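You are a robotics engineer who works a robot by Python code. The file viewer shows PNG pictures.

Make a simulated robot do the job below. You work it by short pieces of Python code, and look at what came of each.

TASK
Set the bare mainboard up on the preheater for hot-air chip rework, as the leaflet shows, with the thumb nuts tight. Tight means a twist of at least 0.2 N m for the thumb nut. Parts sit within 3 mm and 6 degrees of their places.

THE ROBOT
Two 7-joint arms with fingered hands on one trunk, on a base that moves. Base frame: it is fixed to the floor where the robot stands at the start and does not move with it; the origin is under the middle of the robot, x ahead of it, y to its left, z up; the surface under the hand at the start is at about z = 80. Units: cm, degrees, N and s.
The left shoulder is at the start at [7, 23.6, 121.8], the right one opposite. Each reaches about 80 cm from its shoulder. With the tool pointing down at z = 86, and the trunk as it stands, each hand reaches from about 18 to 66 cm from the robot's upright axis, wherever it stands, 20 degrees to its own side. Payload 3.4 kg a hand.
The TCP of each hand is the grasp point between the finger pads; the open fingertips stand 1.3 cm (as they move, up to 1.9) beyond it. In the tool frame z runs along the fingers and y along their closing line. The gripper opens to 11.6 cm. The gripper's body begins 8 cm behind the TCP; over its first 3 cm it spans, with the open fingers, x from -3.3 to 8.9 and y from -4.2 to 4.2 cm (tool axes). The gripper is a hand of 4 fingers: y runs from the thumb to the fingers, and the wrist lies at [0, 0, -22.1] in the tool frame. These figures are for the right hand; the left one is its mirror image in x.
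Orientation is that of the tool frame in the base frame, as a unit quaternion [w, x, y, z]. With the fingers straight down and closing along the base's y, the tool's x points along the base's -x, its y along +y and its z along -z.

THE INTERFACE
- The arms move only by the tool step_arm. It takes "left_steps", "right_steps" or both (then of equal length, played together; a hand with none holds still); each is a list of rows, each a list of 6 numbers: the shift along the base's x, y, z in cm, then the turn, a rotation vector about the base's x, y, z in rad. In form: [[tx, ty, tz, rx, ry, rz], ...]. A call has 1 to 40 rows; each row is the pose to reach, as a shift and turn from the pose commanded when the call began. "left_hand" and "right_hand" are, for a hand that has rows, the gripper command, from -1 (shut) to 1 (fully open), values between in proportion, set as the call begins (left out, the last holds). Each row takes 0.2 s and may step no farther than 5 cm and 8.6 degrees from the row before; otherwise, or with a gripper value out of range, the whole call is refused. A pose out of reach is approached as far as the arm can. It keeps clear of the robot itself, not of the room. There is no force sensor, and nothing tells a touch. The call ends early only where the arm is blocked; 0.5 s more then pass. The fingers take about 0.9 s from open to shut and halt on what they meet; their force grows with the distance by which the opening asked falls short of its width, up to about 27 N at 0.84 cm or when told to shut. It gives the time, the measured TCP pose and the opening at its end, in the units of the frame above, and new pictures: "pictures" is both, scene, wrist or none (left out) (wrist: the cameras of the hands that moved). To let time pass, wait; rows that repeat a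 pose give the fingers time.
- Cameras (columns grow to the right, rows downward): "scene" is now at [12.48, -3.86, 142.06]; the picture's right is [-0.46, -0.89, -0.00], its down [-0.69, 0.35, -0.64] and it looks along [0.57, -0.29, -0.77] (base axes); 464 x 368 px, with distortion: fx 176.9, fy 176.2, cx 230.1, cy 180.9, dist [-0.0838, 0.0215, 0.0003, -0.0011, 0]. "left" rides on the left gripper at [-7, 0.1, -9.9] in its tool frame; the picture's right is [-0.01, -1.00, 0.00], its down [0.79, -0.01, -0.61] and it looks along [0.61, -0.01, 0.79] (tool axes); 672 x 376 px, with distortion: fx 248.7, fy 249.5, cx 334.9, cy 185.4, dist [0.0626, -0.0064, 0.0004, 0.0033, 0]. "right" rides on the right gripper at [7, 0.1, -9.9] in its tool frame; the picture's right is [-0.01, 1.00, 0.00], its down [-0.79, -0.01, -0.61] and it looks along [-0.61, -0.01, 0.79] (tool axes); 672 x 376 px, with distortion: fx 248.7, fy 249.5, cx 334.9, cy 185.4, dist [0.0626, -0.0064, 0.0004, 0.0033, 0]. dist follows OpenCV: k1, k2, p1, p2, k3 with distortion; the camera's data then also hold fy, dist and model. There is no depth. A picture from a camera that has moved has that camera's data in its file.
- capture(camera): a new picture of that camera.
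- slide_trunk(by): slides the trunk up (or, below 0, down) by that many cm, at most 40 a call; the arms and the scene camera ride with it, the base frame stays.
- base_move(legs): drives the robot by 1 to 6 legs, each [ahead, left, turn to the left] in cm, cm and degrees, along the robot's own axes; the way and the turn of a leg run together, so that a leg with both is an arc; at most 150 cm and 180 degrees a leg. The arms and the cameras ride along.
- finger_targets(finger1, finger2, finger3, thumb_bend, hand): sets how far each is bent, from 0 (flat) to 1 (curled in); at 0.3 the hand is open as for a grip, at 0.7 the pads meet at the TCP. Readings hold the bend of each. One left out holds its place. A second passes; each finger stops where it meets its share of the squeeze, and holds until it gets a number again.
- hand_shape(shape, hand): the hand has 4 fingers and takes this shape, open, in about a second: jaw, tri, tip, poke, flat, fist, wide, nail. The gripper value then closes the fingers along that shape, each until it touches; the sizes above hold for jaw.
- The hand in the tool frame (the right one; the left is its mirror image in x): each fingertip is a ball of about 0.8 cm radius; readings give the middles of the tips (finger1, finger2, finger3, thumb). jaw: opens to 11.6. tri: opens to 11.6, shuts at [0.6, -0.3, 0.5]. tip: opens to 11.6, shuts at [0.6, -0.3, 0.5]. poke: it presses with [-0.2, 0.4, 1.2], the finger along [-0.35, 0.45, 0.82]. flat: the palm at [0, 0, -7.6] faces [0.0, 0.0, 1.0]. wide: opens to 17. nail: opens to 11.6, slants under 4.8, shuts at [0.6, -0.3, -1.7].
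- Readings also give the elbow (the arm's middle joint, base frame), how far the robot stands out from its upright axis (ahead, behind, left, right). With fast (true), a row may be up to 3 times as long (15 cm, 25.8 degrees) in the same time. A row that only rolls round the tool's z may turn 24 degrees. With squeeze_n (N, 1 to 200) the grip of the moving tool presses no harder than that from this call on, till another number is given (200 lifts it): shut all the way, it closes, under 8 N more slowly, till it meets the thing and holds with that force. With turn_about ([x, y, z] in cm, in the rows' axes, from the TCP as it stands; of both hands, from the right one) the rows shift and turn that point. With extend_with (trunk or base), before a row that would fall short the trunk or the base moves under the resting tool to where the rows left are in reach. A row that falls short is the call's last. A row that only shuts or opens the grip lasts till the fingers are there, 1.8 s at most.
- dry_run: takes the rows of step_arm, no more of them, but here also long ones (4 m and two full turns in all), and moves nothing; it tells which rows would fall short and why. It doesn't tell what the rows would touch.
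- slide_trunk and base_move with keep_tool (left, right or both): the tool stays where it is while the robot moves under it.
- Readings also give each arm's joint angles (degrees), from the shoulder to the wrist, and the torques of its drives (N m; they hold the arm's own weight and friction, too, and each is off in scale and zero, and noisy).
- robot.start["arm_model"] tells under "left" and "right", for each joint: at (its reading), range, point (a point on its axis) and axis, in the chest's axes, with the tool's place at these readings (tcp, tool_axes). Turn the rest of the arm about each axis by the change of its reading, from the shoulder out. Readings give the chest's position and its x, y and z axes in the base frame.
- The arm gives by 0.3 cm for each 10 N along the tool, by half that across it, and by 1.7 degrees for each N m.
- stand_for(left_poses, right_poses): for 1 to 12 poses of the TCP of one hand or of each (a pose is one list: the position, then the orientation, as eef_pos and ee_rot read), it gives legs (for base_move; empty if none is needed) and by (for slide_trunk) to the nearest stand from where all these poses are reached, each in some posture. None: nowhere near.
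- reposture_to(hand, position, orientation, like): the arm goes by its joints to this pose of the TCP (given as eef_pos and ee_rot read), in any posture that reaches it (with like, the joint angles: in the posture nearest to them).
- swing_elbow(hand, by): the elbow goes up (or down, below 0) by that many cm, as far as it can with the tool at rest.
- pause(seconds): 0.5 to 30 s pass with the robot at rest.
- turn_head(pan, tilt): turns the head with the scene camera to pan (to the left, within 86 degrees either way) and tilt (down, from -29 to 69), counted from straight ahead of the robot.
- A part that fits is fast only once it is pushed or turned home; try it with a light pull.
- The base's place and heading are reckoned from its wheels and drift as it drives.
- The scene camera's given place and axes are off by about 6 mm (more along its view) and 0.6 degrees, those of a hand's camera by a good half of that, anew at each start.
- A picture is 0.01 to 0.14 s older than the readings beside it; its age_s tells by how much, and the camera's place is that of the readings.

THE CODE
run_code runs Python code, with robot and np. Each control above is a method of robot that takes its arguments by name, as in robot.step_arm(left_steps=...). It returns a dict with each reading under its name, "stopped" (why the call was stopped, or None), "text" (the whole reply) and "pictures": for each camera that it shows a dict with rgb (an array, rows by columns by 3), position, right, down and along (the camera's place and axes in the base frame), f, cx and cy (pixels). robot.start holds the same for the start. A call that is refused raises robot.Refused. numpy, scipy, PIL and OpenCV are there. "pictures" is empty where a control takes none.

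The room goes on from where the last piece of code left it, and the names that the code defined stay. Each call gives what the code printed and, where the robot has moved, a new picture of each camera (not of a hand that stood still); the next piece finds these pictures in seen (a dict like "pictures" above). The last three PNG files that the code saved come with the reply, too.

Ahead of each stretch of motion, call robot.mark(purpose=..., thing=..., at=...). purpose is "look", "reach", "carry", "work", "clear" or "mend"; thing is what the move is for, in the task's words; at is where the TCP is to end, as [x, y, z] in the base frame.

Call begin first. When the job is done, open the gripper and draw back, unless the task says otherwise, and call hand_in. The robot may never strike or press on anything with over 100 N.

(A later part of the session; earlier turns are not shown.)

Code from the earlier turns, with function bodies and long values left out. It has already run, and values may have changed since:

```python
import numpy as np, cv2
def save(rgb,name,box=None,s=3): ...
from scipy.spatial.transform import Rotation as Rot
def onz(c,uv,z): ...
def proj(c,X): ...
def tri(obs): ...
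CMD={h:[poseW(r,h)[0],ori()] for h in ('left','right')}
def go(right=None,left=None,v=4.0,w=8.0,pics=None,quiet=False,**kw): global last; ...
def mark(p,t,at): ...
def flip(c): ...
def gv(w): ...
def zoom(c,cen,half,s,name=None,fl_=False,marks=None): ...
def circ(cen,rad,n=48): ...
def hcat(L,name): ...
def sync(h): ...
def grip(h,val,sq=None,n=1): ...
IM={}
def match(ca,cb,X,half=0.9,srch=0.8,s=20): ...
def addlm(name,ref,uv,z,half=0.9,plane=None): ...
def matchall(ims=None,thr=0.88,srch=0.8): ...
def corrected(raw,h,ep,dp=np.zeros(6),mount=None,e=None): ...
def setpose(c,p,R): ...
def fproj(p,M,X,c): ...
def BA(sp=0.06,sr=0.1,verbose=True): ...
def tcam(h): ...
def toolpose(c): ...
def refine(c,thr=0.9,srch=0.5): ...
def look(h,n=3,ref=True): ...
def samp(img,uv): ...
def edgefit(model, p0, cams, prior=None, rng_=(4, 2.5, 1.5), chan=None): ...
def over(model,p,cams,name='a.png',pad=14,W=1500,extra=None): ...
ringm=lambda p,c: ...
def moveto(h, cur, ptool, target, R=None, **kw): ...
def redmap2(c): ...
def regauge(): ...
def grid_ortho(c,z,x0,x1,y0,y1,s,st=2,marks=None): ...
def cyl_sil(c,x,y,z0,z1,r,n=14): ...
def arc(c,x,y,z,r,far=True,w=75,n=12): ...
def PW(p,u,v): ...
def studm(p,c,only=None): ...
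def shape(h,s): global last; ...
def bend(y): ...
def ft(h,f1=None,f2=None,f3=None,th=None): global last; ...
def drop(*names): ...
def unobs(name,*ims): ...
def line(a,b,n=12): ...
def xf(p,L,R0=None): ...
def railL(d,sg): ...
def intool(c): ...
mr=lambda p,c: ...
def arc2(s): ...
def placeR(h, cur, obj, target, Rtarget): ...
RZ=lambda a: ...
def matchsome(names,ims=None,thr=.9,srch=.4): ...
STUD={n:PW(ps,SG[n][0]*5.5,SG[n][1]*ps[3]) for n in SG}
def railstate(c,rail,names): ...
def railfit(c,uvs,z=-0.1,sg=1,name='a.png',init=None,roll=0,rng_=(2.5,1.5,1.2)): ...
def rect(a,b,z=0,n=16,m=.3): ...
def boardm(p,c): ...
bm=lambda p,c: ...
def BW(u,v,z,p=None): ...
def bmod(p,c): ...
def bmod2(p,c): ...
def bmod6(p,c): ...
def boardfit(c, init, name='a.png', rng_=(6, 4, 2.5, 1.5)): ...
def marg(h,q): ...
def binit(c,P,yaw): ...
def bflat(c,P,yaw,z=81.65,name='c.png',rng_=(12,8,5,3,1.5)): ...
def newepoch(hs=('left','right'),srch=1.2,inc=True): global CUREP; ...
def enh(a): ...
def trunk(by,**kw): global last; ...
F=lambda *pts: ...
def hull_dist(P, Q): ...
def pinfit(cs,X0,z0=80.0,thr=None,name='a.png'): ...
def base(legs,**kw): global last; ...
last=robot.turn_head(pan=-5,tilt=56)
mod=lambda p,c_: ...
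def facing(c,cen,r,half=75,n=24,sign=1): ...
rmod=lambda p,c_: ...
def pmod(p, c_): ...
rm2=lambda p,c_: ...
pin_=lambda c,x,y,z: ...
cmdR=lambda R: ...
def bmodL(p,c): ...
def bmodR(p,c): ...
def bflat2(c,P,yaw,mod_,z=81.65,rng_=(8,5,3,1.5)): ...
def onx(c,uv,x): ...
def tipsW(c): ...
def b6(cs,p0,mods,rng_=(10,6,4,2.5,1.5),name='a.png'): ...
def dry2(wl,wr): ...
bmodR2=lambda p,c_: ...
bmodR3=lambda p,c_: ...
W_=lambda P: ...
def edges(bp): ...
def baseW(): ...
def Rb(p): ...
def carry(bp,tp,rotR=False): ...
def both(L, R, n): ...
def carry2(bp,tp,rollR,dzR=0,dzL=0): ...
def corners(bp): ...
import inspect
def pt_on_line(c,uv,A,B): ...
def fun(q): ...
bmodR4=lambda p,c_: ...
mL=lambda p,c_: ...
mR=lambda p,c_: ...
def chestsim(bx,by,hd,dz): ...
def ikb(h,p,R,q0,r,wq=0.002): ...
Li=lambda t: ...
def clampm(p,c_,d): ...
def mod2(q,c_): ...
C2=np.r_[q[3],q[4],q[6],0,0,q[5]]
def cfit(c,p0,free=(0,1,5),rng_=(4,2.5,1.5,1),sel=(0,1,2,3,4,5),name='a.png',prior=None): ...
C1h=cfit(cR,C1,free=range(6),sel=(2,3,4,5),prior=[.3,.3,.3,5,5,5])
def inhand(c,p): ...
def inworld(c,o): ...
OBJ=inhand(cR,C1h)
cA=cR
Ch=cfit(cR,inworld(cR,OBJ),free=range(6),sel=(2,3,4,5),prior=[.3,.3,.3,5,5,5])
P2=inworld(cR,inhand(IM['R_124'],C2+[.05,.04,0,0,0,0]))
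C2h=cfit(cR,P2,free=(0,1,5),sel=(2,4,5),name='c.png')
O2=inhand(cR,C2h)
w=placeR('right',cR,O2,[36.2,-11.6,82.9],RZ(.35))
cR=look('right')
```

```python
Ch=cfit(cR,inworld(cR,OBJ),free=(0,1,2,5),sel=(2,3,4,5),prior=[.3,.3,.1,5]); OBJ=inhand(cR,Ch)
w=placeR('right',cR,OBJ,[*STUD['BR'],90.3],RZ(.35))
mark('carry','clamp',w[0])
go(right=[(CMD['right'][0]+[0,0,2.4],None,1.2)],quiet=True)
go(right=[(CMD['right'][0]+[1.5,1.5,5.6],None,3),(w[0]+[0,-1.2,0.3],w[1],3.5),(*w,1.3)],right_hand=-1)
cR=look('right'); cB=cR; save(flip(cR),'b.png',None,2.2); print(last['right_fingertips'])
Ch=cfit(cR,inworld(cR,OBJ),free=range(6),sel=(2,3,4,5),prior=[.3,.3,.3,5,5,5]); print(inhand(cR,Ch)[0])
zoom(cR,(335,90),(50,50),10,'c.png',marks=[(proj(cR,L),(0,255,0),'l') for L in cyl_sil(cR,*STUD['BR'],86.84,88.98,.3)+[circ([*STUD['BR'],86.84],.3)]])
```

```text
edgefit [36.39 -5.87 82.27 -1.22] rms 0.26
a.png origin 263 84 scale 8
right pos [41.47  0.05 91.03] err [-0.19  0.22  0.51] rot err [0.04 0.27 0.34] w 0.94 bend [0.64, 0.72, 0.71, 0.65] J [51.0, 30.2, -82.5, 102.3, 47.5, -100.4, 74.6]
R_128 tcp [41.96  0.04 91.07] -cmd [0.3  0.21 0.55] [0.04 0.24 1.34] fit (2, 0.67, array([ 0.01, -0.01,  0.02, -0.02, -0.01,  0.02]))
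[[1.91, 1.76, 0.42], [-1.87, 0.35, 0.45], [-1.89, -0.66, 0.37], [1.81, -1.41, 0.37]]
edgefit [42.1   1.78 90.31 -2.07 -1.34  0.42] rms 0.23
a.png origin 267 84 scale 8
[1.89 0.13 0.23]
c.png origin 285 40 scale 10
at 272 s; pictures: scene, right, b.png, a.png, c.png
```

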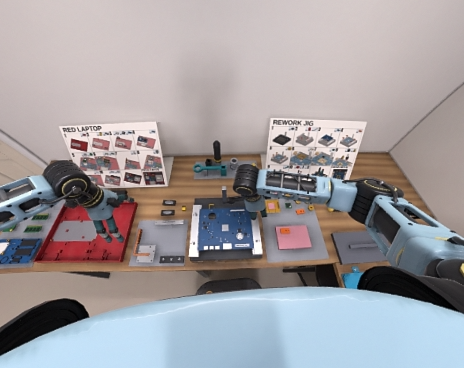

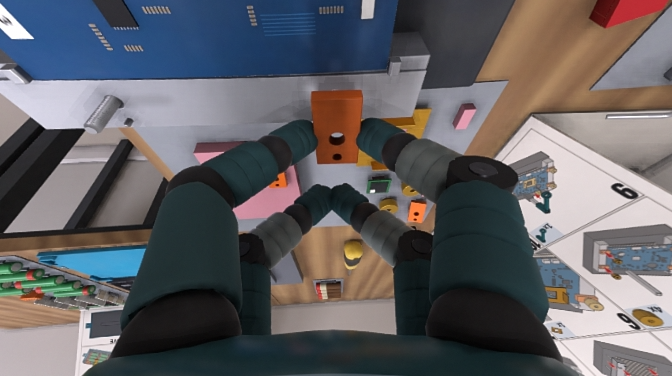

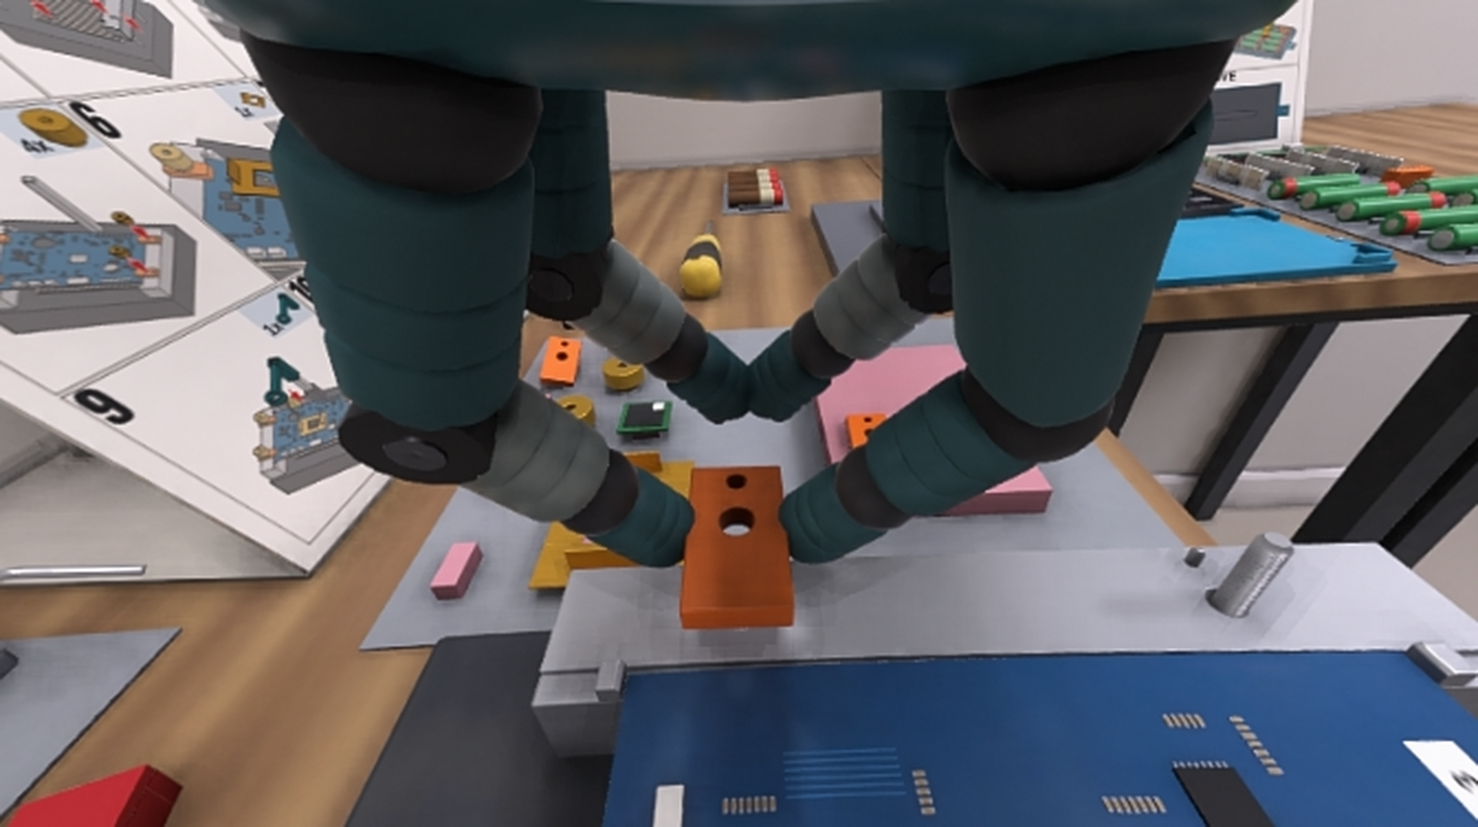

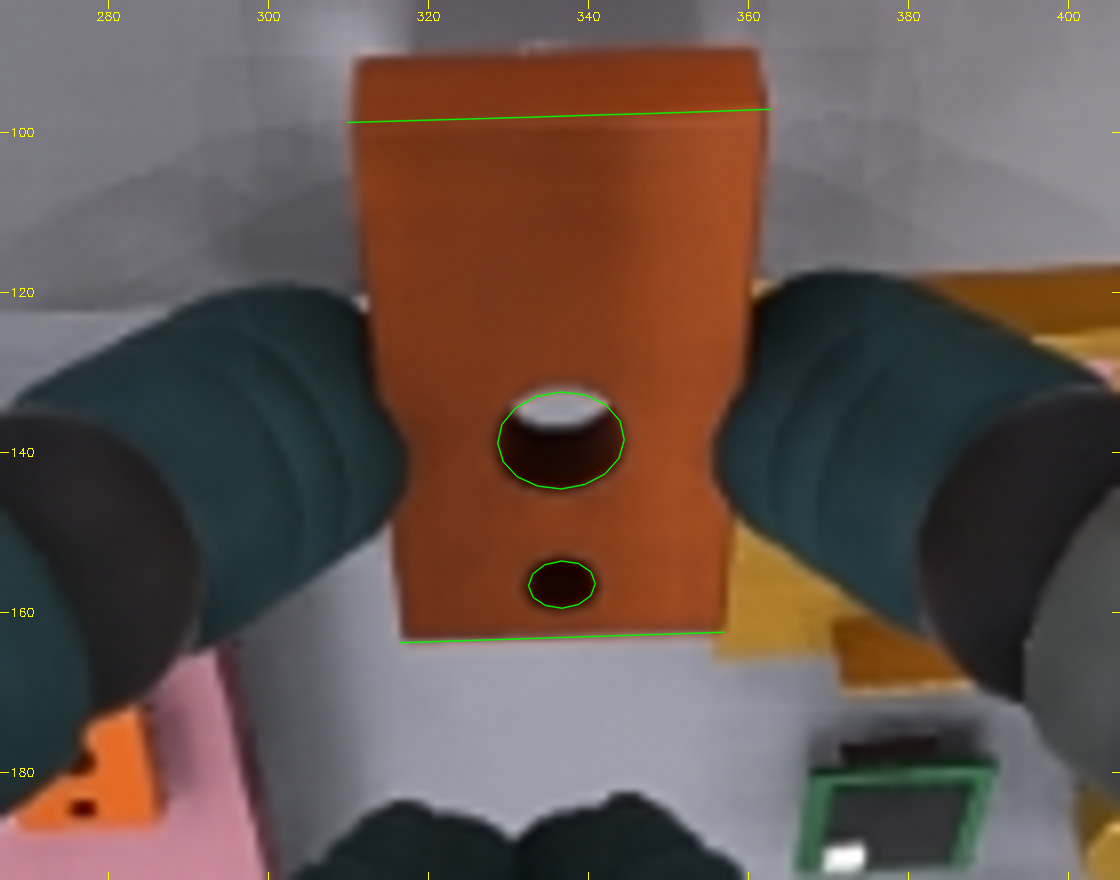

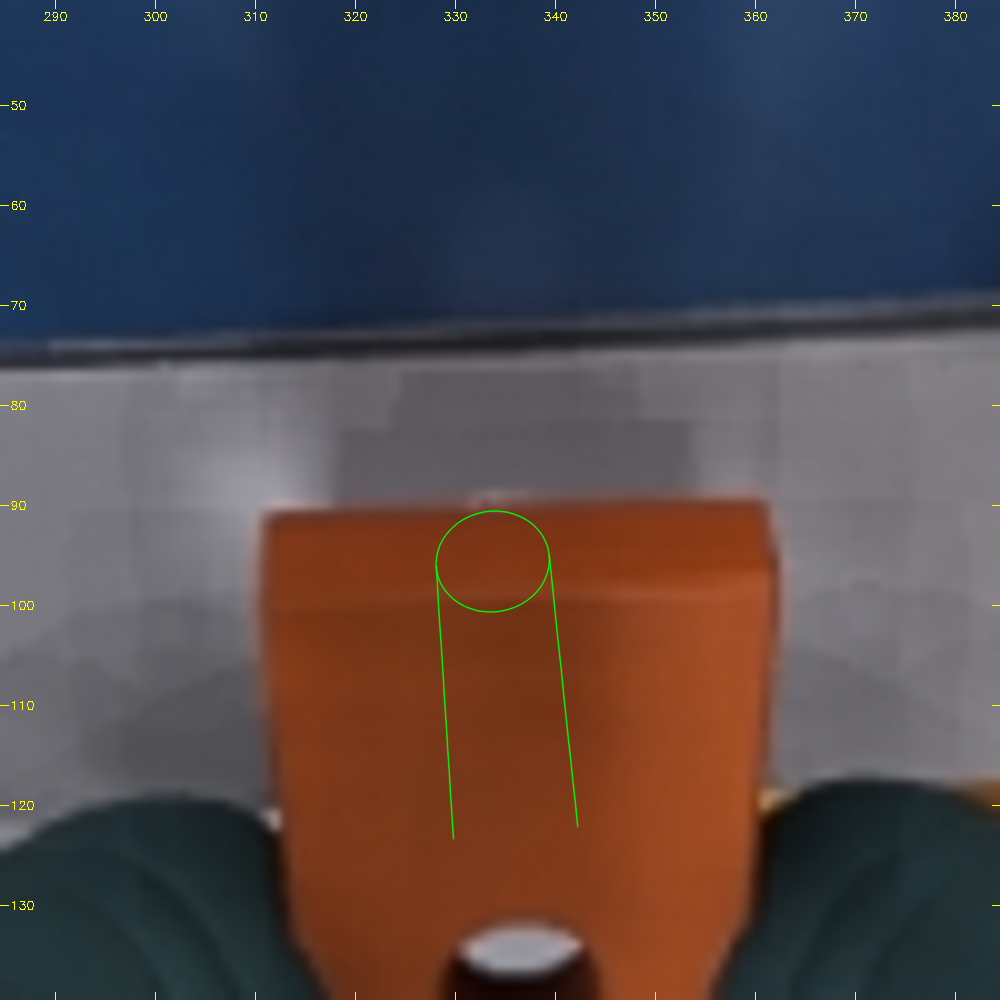

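```python
def clampfull(p,c_,d,occ=True):
    L,W,ub,rb_,us,rs,t=d; h=W/2; e=L-ub
    out=[line([-h+.15,e,-t],[h-.15,e,-t],14),line([-h+.25,-ub,0],[h-.25,-ub,0],10),circ([0,0,0],rb_,20)[9:],circ([0,0,0],rb_,20)[:2],circ([0,-us,0],rs,12)]
    for s in (-1,1):
        out+=[line([s*h,e-.1,0],[s*h,.85,0],12),line([s*h,-1.05,0],[s*h,-ub+.1,0],4)]
    return xf(p,out)
ims=[IM['R_122'],IM['R_123']]
m=lambda q,c_: clampfull([q[0],q[1],81.57,0,0,q[2]],c_,q[3:])
q=edgefit(m,[54.19,-5.67,.4,3.58,2.0,1.58,.35,1.12,.2,.5],[IM['R_122']],rng_=(2,1.5,1))
q2=edgefit(m,q,[IM['R_123']],rng_=(3,2,1.5,1))
hcat([zoom(c_,proj(c_,np.array([[54.2,-5.5,81.5]]))[0],(35,45),10,None,marks=[(proj(c_,L),(0,255,0),'l') for L in m(qq,c_)]) for c_,qq in zip(ims,(q,q2))],'a.png')
CDF=(q[3:]+q2[3:])/2
Ch=edgefit(lambda p,c_:clampfull(p,c_,CDF),Ch,[cB],prior=[1,1,1,10,10,10],rng_=(2,1.5,1)); print(inhand(cB,Ch)[0])
zoom(cB,(336,128),(40,45),11,'b.png',marks=[(proj(cB,L),(0,255,0),'l') for L in clampfull(Ch,cB,CDF)])
```

```text
edgefit [54.2  -5.67  0.41 -3.    1.98  1.59  0.36  1.11  0.21 12.29] rms 0.15
edgefit [54.2  -5.7   0.22 -2.38  1.98  1.61  0.36  1.12  0.21 11.51] rms 0.16
edgefit [42.11  1.73 90.27 -1.63 -1.87  0.91] rms 0.18
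[1.85 0.13 0.28]
b.png origin 296 83 scale 11
at 272 s; pictures: a.png, b.png
```

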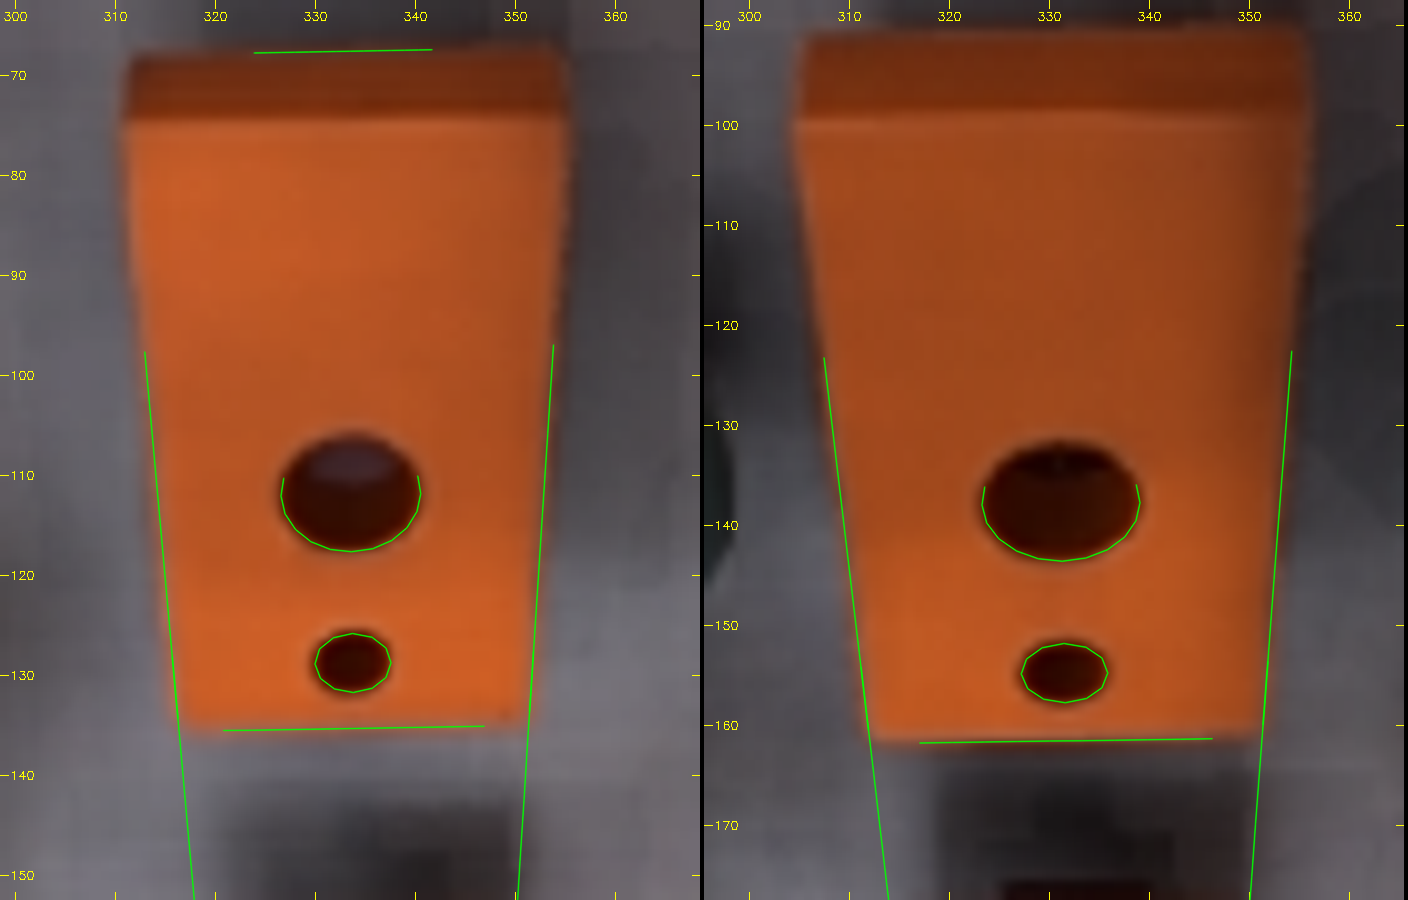

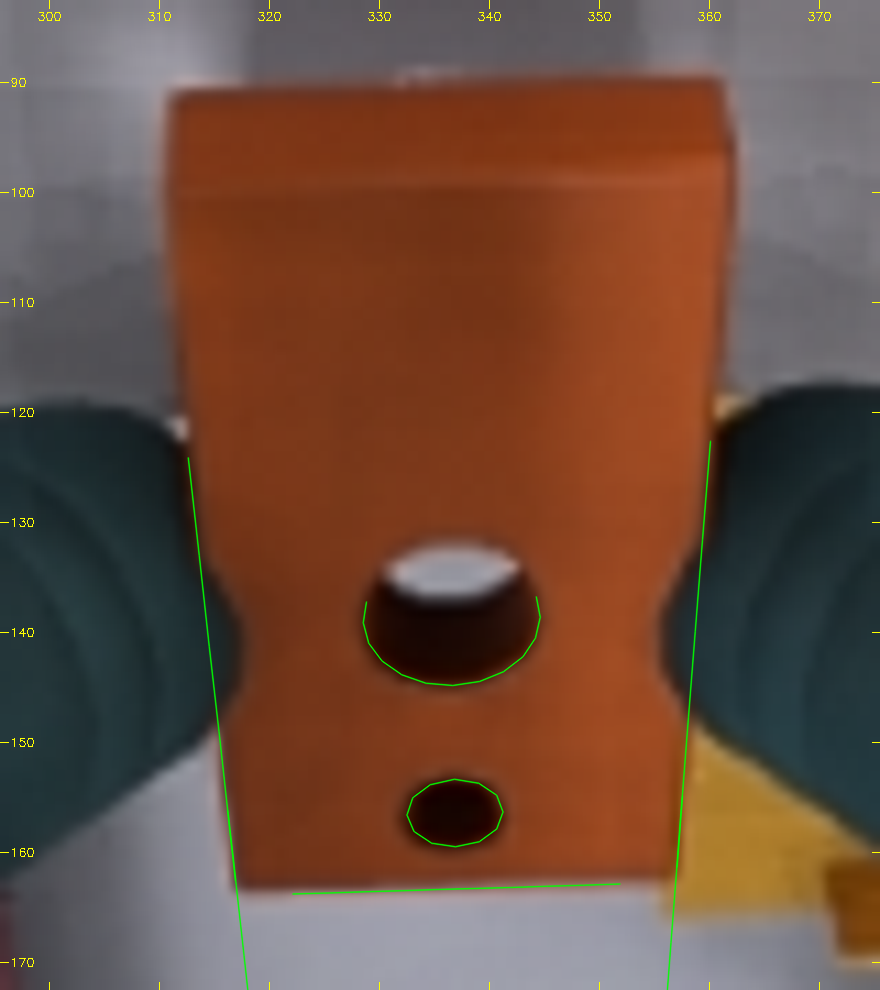

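```python
for c_ in ims:
    qq=edgefit(lambda q,c_: clampfull([q[0],q[1],q[2],0,0,q[3]],c_,[3.6,2.0,1.6,q[4],1.12,q[5],q[6]]),[54.2,-5.68,81.57,.3,.36,.21,.5],[c_],rng_=(2,1.5,1))
CDF=np.array([3.6,2.0,1.6,.36,1.12,.21,qq[6]])
Ch=edgefit(lambda p,c_:clampfull(p,c_,CDF),Ch,[cB],prior=[1,1,1,10,10,10],rng_=(2,1.5,1)); print(inhand(cB,Ch)[0])
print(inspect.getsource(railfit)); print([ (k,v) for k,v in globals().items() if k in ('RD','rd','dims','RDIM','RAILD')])
zoom(cA,(325,25),(40,25),12,'a.png'); zoom(cA,(50,25),(50,25),12,'b.png'); zoom(cB,(110,112),(40,28),12,'c.png')
```

```text
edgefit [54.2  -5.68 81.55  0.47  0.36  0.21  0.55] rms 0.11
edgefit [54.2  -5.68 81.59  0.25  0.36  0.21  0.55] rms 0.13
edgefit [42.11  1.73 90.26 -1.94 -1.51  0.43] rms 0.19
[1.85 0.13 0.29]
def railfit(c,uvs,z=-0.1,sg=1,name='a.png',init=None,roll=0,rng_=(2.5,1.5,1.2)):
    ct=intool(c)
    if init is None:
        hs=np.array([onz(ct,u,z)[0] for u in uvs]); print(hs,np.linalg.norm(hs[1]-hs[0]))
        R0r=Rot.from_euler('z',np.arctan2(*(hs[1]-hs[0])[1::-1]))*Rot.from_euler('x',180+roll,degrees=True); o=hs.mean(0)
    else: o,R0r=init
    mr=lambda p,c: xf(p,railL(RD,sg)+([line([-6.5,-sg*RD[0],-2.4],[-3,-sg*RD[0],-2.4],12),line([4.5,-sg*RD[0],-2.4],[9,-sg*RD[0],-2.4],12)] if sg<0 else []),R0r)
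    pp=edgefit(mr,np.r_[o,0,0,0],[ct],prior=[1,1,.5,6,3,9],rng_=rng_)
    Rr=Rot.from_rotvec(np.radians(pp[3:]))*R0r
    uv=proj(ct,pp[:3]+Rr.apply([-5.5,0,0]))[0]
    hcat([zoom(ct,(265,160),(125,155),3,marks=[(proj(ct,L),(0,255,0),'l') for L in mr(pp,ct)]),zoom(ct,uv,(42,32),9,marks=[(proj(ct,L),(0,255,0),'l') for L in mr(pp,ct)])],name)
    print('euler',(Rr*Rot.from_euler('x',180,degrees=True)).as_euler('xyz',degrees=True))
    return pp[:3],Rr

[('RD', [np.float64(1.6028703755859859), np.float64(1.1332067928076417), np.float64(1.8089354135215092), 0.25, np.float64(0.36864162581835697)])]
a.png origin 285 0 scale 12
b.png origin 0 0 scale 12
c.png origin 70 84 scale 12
at 272 s; pictures: a.png, b.png, c.png
```

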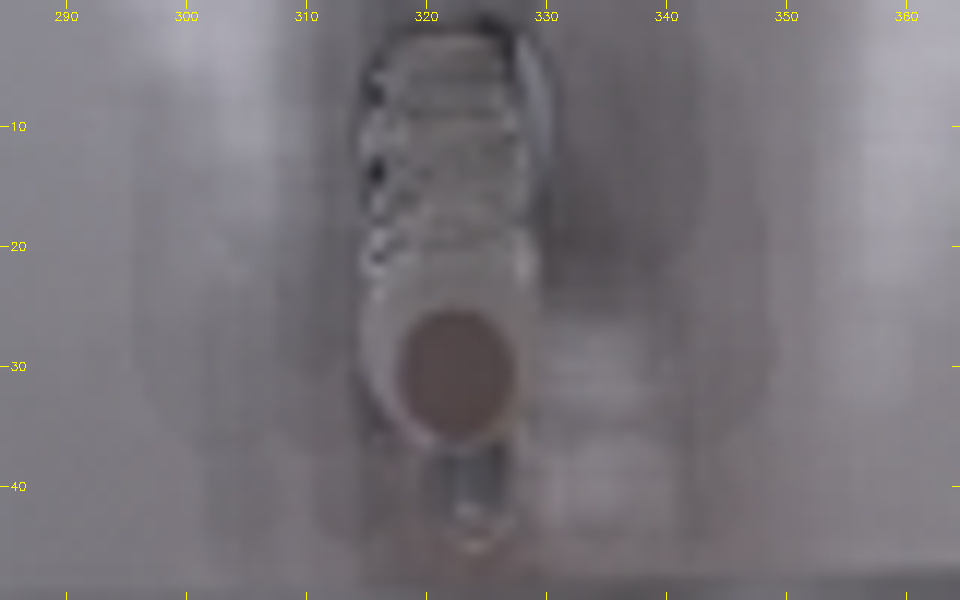

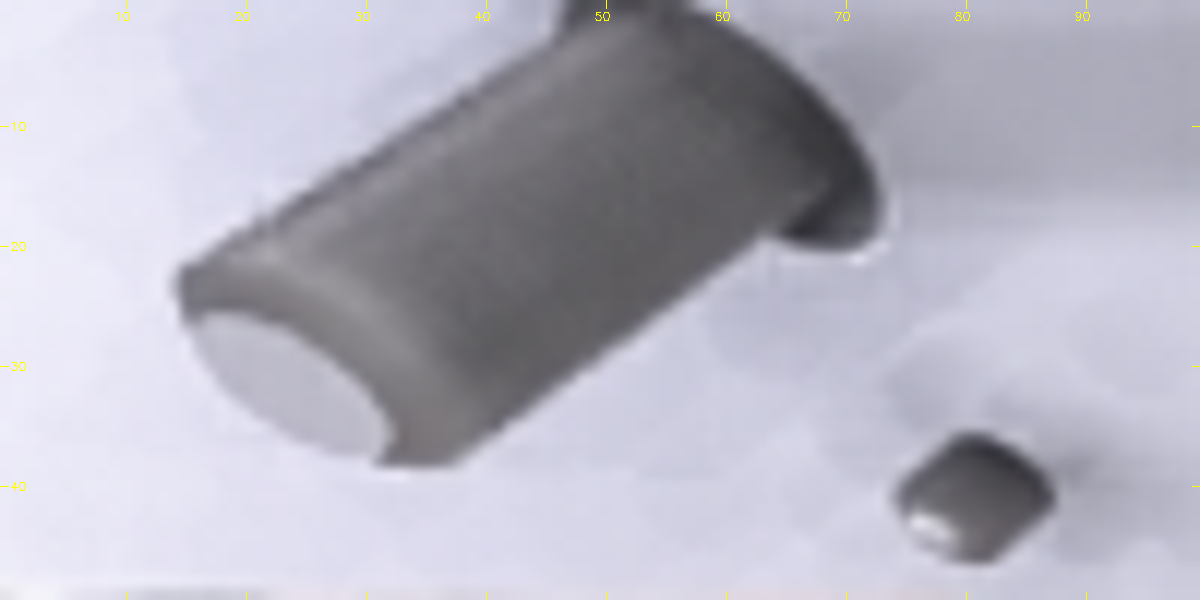

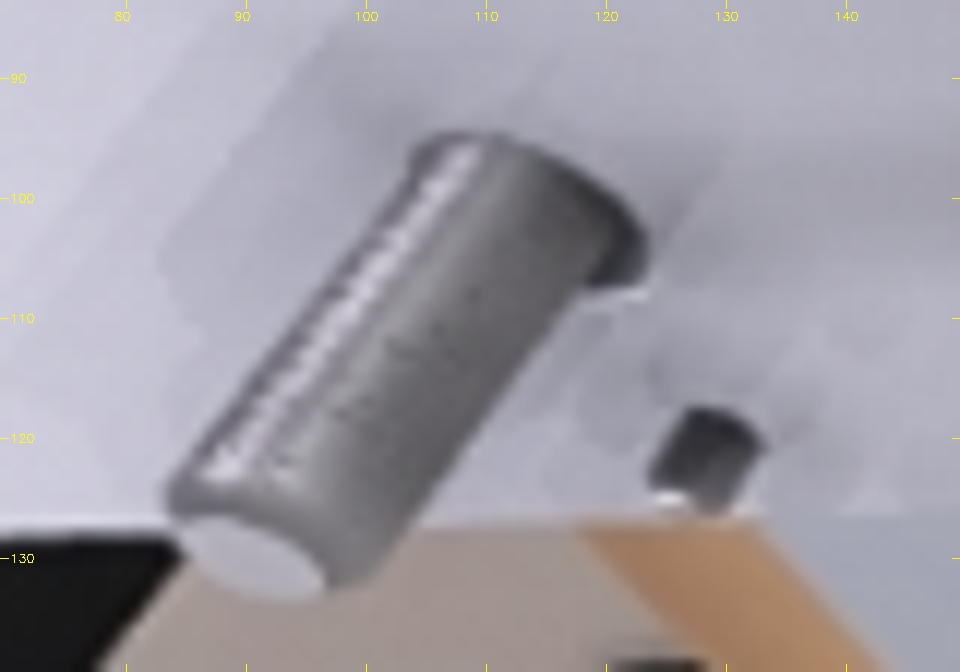

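```python
ZR=86.84; ZS=88.98
def railedges(side,r):   # r: x,y,yaw of the rail
    sg=1 if side=='R' else -1
    E=dict(outF=line([-9.5,-sg*1.6,0],[-7,-sg*1.6,0],8),outM=line([-3.5,-sg*1.6,0],[1.5,-sg*1.6,0],12),outB=line([8.3,-sg*1.6,0],[9.7,-sg*1.6,0],6),
           wall=line([-7.5,sg*1.133,0],[7.5,sg*1.133,0],30),endB=line([10,-sg*1.4,0],[10,sg*.9,0],10),endF=line([-10,-sg*1.4,0],[-10,sg*.9,0],10),
           holeF=circ([-5.5,0,0],.369,16),holeB=circ([5.5,0,0],.369,16))
    return {k:xf([r[0],r[1],ZR,0,0,r[2]],[v])[0] for k,v in E.items()}
def studedges(c,n): 
    x,y=STUD[n]; return cyl_sil(c,x,y,ZR+.3,ZS-.2,.3,10)+[circ([x,y,ZS],.2,12)]
def camd(c,d):
    cc=dict(c); R=Rot.from_rotvec(np.radians(d[3:6])); cc['position']=np.array(c['position'])+d[:3]
    for k in('right','down','along'): cc[k]=R.apply(c[k])
    return cc
def undo(c,d,L):  # world points as they appear to the camera moved by d
    R=Rot.from_rotvec(np.radians(d[3:6])).inv(); o=np.array(c['position']); return [R.apply(l-o-d[:3])+o for l in L]
RAIL={'R':np.array([36.66,1.495,.35]),'L':np.array([36.52,23.88,.35])}
def mAB(q,c_):
    E=railedges('R',q[12:15])
    if c_ is cA: return undo(c_,q[:6],[E['outF'][5:],E['outM'],E['outB'],E['endB']]+studedges(c_,'FR')+[circ([*STUD['BR'],ZS],.2,12)])
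    return undo(c_,q[6:12],[E['outF'],E['outM'][:7],E['outB'],E['endB'],E['endF'],E['wall']]+studedges(c_,'FR'))
q=edgefit(mAB,np.r_[np.zeros(12),RAIL['R']],[cA,cB],prior=np.r_[[.2]*3,[.25]*3,[.2]*3,[.25]*3,.2,.2,.5],rng_=(4,2.5,1.5,1))
zoom(cA,(240,40),(240,40),3,'a.png',marks=[(proj(cA,L),(0,255,0),'l') for L in mAB(q,cA)]); zoom(cB,(220,90),(220,60),3,'b.png',marks=[(proj(cB,L),(0,255,0),'l') for L in mAB(q,cB)])
print(inworld(camd(cB,q[6:12]),inhand(cB,Ch)))
```

```text
edgefit [ 0.03 -0.11 -0.04  0.01 -0.06 -0.05  0.05 -0.09 -0.02  0.04 -0.   -0.04 36.73  1.45  0.24] rms 0.22
a.png origin 0 0 scale 3
b.png origin 0 30 scale 3
[42.16  1.65 90.24 -1.9  -1.51  0.4 ]
at 272 s; pictures: a.png, b.png
```

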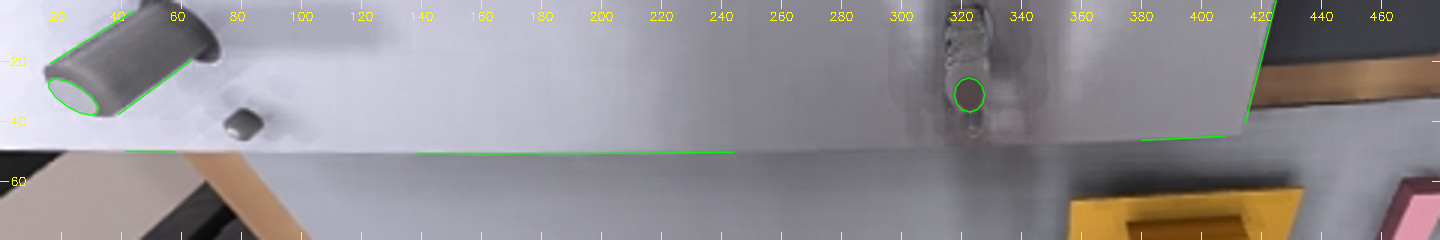

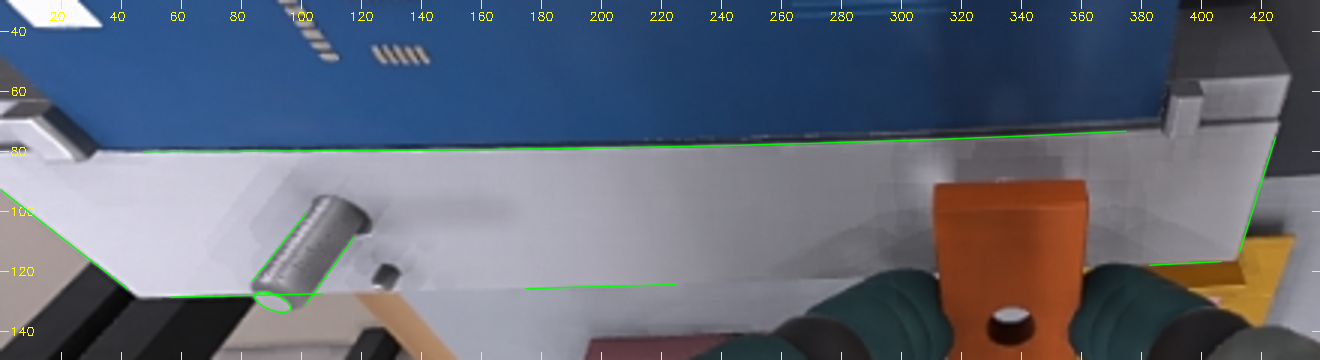

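```python
RAIL['R']=q[12:15].copy(); cAd=camd(cA,q[:6]); cBd=camd(cB,q[6:12])
print('peg',onz(cBd,np.array([[129.2,120.]]),ZR),onz(cAd,np.array([[82,39.5],[323.5,39.5]]),ZR),tri([(cBd,np.array([[126.5,125.5]])),(cAd,np.array([[77,43.3]]))]))
def setcam(c,d):
    cc=camd(c,d)
    for k in('position','right','down','along'): c[k]=cc[k]
def railcam(c,side,keys,studs=(),name='c.png',rng_=(4,2.5,1.5,1),d0=(0.04,-0.09,-0.02,0,0,0),extra=None):
    E=railedges(side,RAIL[side]); L=[E[k] if isinstance(k,str) else E[k[0]][k[1]] for k in keys]
    m=lambda d,c_: undo(c_,d,L+sum([studedges(c_,n) for n in studs],[])+(extra(c_) if extra else []))
    d=edgefit(m,np.array(d0,float),[c],prior=[.25]*3+[.25]*3,rng_=rng_)
    if name: zoom(c,(336,130),(336,130),2,name,marks=[(proj(c,l),(0,255,0),'l') for l in m(d,c)])
    setcam(c,d); return d
def clampnow(c,name='a.png'):
    global OBJ
    p=edgefit(lambda p,c_:clampfull(p,c_,CDF),inworld(c,OBJ),[c],prior=[1,1,1,10,10,10],rng_=(3,2,1.5,1)); OBJ=inhand(c,p); print('in hand',OBJ[0],'hole bottom',p[:3]+Rb(p).apply([0,0,-.55]))
    if name: zoom(c,(336,120),(60,55),8,name,marks=[(proj(c,L),(0,255,0),'l') for L in clampfull(p,c,CDF)])
    return p
OBJ=inhand(cB,Ch); setcam(cB,q[6:12])
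w=placeR('right',cB,OBJ,[42.18,1.50,89.72],RZ(1.5))
go(right=[(*w,.4)])
KBR=['outF',('outM',slice(0,7)),'endB','endF','wall']
cR=look('right',ref=False); railcam(cR,'R',KBR,['FR']); Ch=clampnow(cR)
```

```text
peg [[31.16  0.27 86.84]] [[31.13  0.28 86.84]
 [42.2   0.27 86.84]] (array([31.31,  0.38, 87.42]), [0.02, 0.02])
right pos [41.48 -0.07 90.5 ] err [-0.25  0.27  0.54] rot err [0.35 0.17 0.16] w 0.94 bend [0.64, 0.72, 0.71, 0.65] J [50.4, 31.4, -81.7, 101.8, 48.7, -97.9, 72.0]
R_129 tcp [42.06 -0.12 90.49] -cmd [0.32 0.22 0.53] [0.43 0.08 1.05] fit None
edgefit [ 0.1  -0.02 -0.02 -0.02  0.02  0.01] rms 0.2
c.png origin 0 0 scale 2
edgefit [42.27  1.58 89.7   0.09 -0.16  1.27] rms 0.17
in hand [1.85 0.13 0.3 ] hole bottom [42.27  1.58 89.15]
a.png origin 276 65 scale 8
at 273 s; pictures: scene, right, c.png, a.png
```

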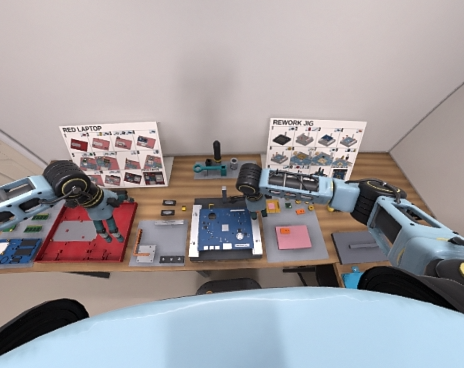

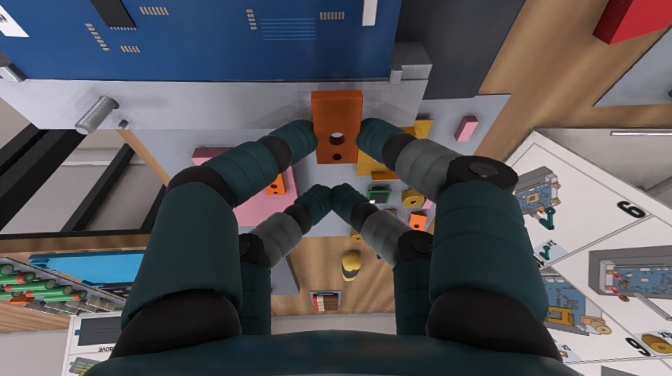

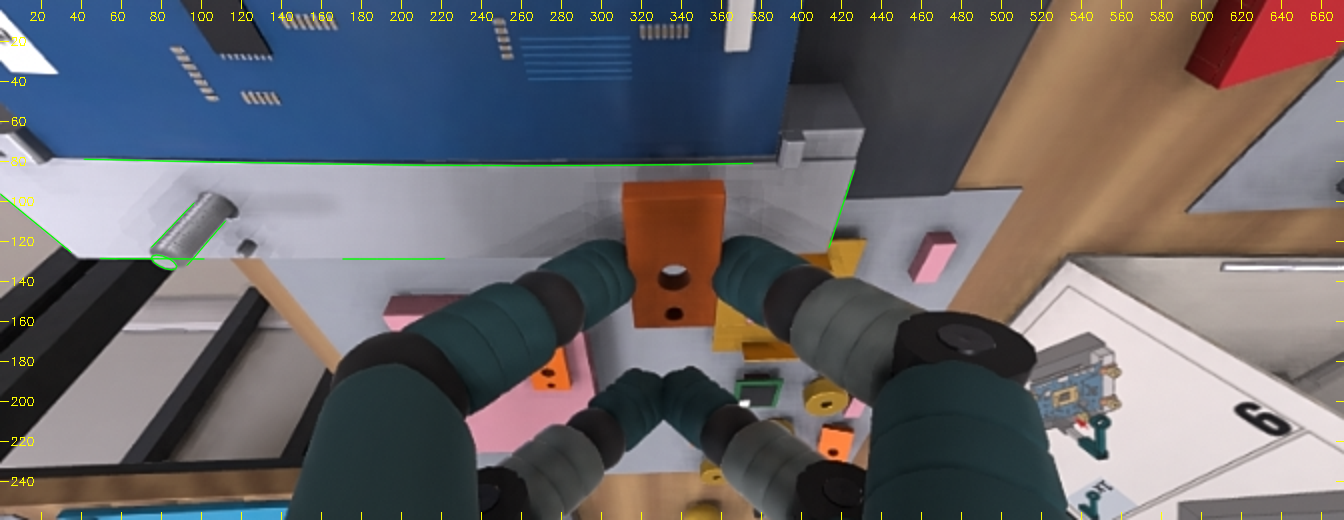

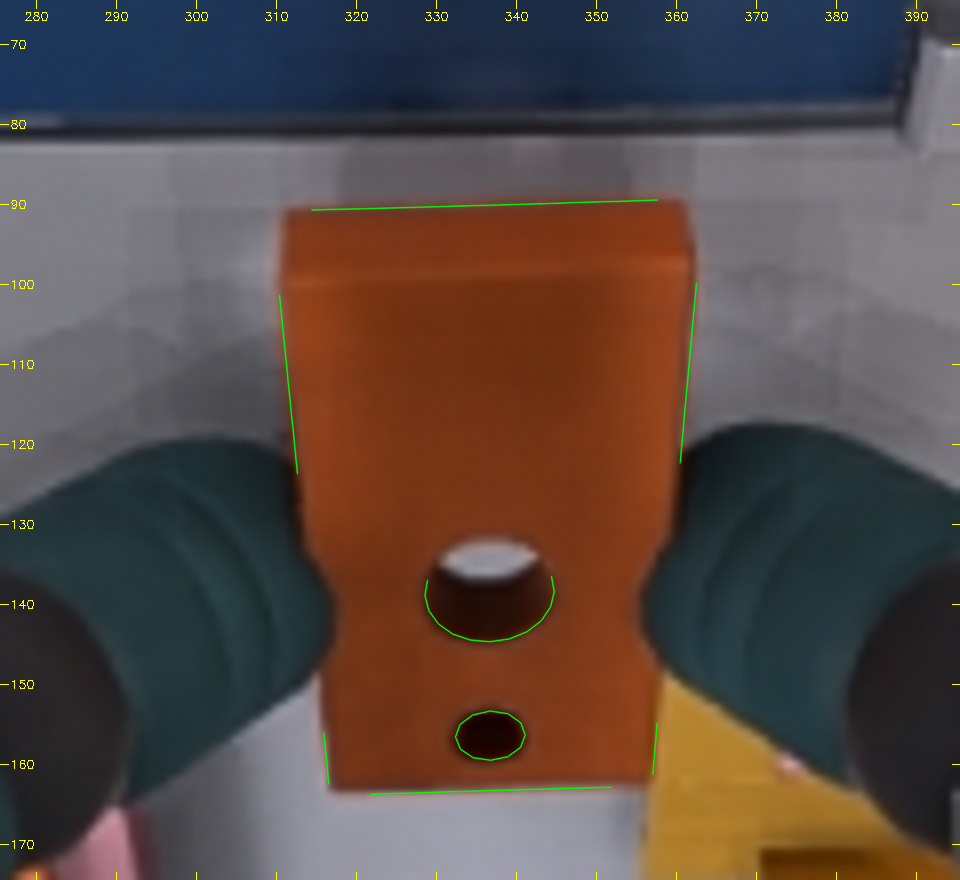

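```python
w1=placeR('right',cR,OBJ,[42.16,1.50,89.66],RZ(1.5)); w2=placeR('right',cR,OBJ,[42.17,1.50,89.0],RZ(1.5))
go(right=[(*w1,.4),(*w2,.25)])
cR=look('right',ref=False); railcam(cR,'R',KBR,['FR'],name=None); Ch=clampnow(cR)
```

```text
right pos [41.45 -0.26 89.78] err [-0.19  0.16  0.52] rot err [0.44 0.07 0.33] w 0.94 bend [0.64, 0.72, 0.71, 0.65] J [50.0, 31.4, -82.2, 101.1, 48.2, -96.9, 71.3]
R_130 tcp [42.08 -0.25 89.89] -cmd [0.43 0.17 0.63] [0.44 0.   1.33] fit None
edgefit [ 0.03 -0.04 -0.1   0.03  0.05 -0.02] rms 0.17
edgefit [42.19  1.44 89.03  0.49 -0.56  1.89] rms 0.23
in hand [1.85 0.13 0.29] hole bottom [42.19  1.44 88.48]
a.png origin 276 65 scale 8
at 274 s; pictures: scene, right, a.png
```

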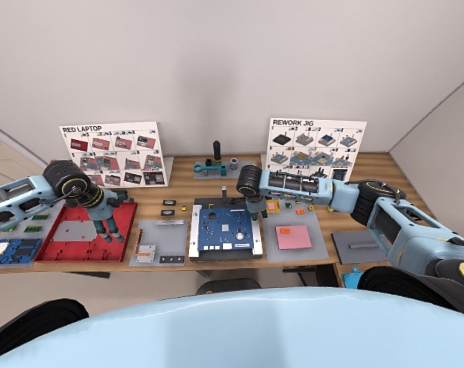

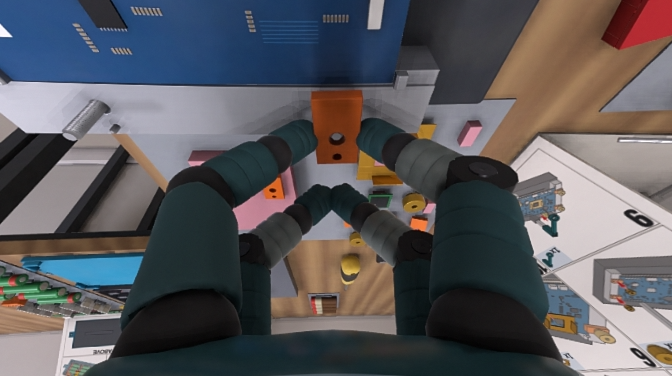

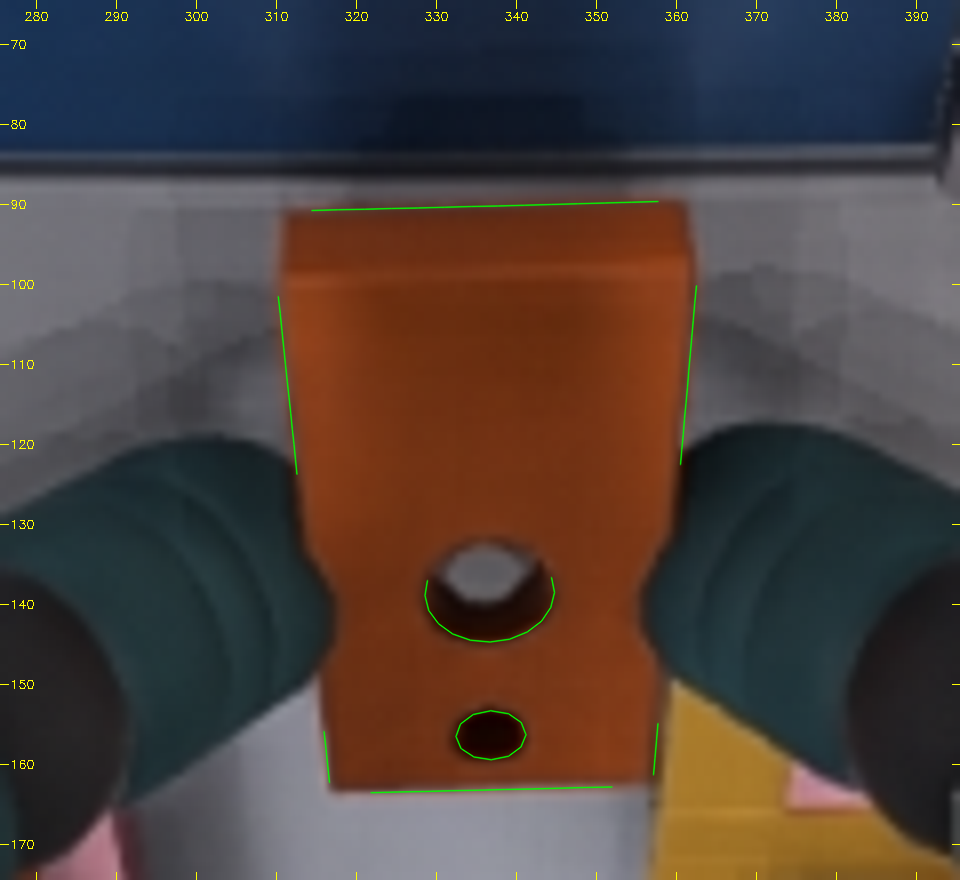

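```python
w=placeR('right',cR,OBJ,[42.18,1.47,87.72],RZ(1.2))
go(right=[(*w,.4)])
cR=look('right',ref=False); railcam(cR,'R',KBR,['FR'],name=None); Ch=clampnow(cR,'b.png')
mark('clear','clamp',w[0]+[0,0,3])
grip('right',gv(3.3))
cR=look('right',ref=False); railcam(cR,'R',KBR,['FR'],name=None); Ch=clampnow(cR)
```

```text
right pos [41.35 -0.17 88.81] err [-0.28  0.2   0.85] rot err [0.55 0.06 0.44] w 0.99 bend [0.64, 0.72, 0.71, 0.65] J [49.3, 30.3, -82.4, 98.8, 47.8, -96.3, 71.1]
R_131 tcp [41.89 -0.22 88.91] -cmd [0.26 0.15 0.94] [ 0.59 -0.04  1.42] fit None
edgefit [ 0.08 -0.05 -0.02  0.03 -0.01 -0.01] rms 0.2
edgefit [42.09  1.45 88.15  0.35  0.42  1.5 ] rms 0.23
in hand [1.85 0.15 0.26] hole bottom [42.09  1.45 87.6 ]
b.png origin 276 65 scale 8
right pos [41.3  -0.12 88.79] err [-0.33  0.26  0.83] rot err [0.69 0.43 0.64] w 2.95 bend [0.63, 0.64, 0.64, 0.59] J [49.3, 30.2, -82.3, 98.5, 48.2, -96.2, 70.8]
[[1.96, 1.81, 0.29], [-1.92, 1.85, 0.28], [-1.9, -1.72, 0.27], [1.73, -2.11, 0.36]]
R_132 tcp [41.95 -0.   88.83] -cmd [0.32 0.37 0.87] [0.74 0.42 1.63] fit None
edgefit [ 0.02 -0.1  -0.06 -0.01 -0.04 -0.04] rms 0.19
edgefit [42.13  1.15 87.47 -1.58 -0.41  4.72] rms 0.25
in hand [1.55 0.19 0.93] hole bottom [42.13  1.14 86.92]
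a.png origin 276 65 scale 8
at 277 s; pictures: scene, right, b.png, a.png
```

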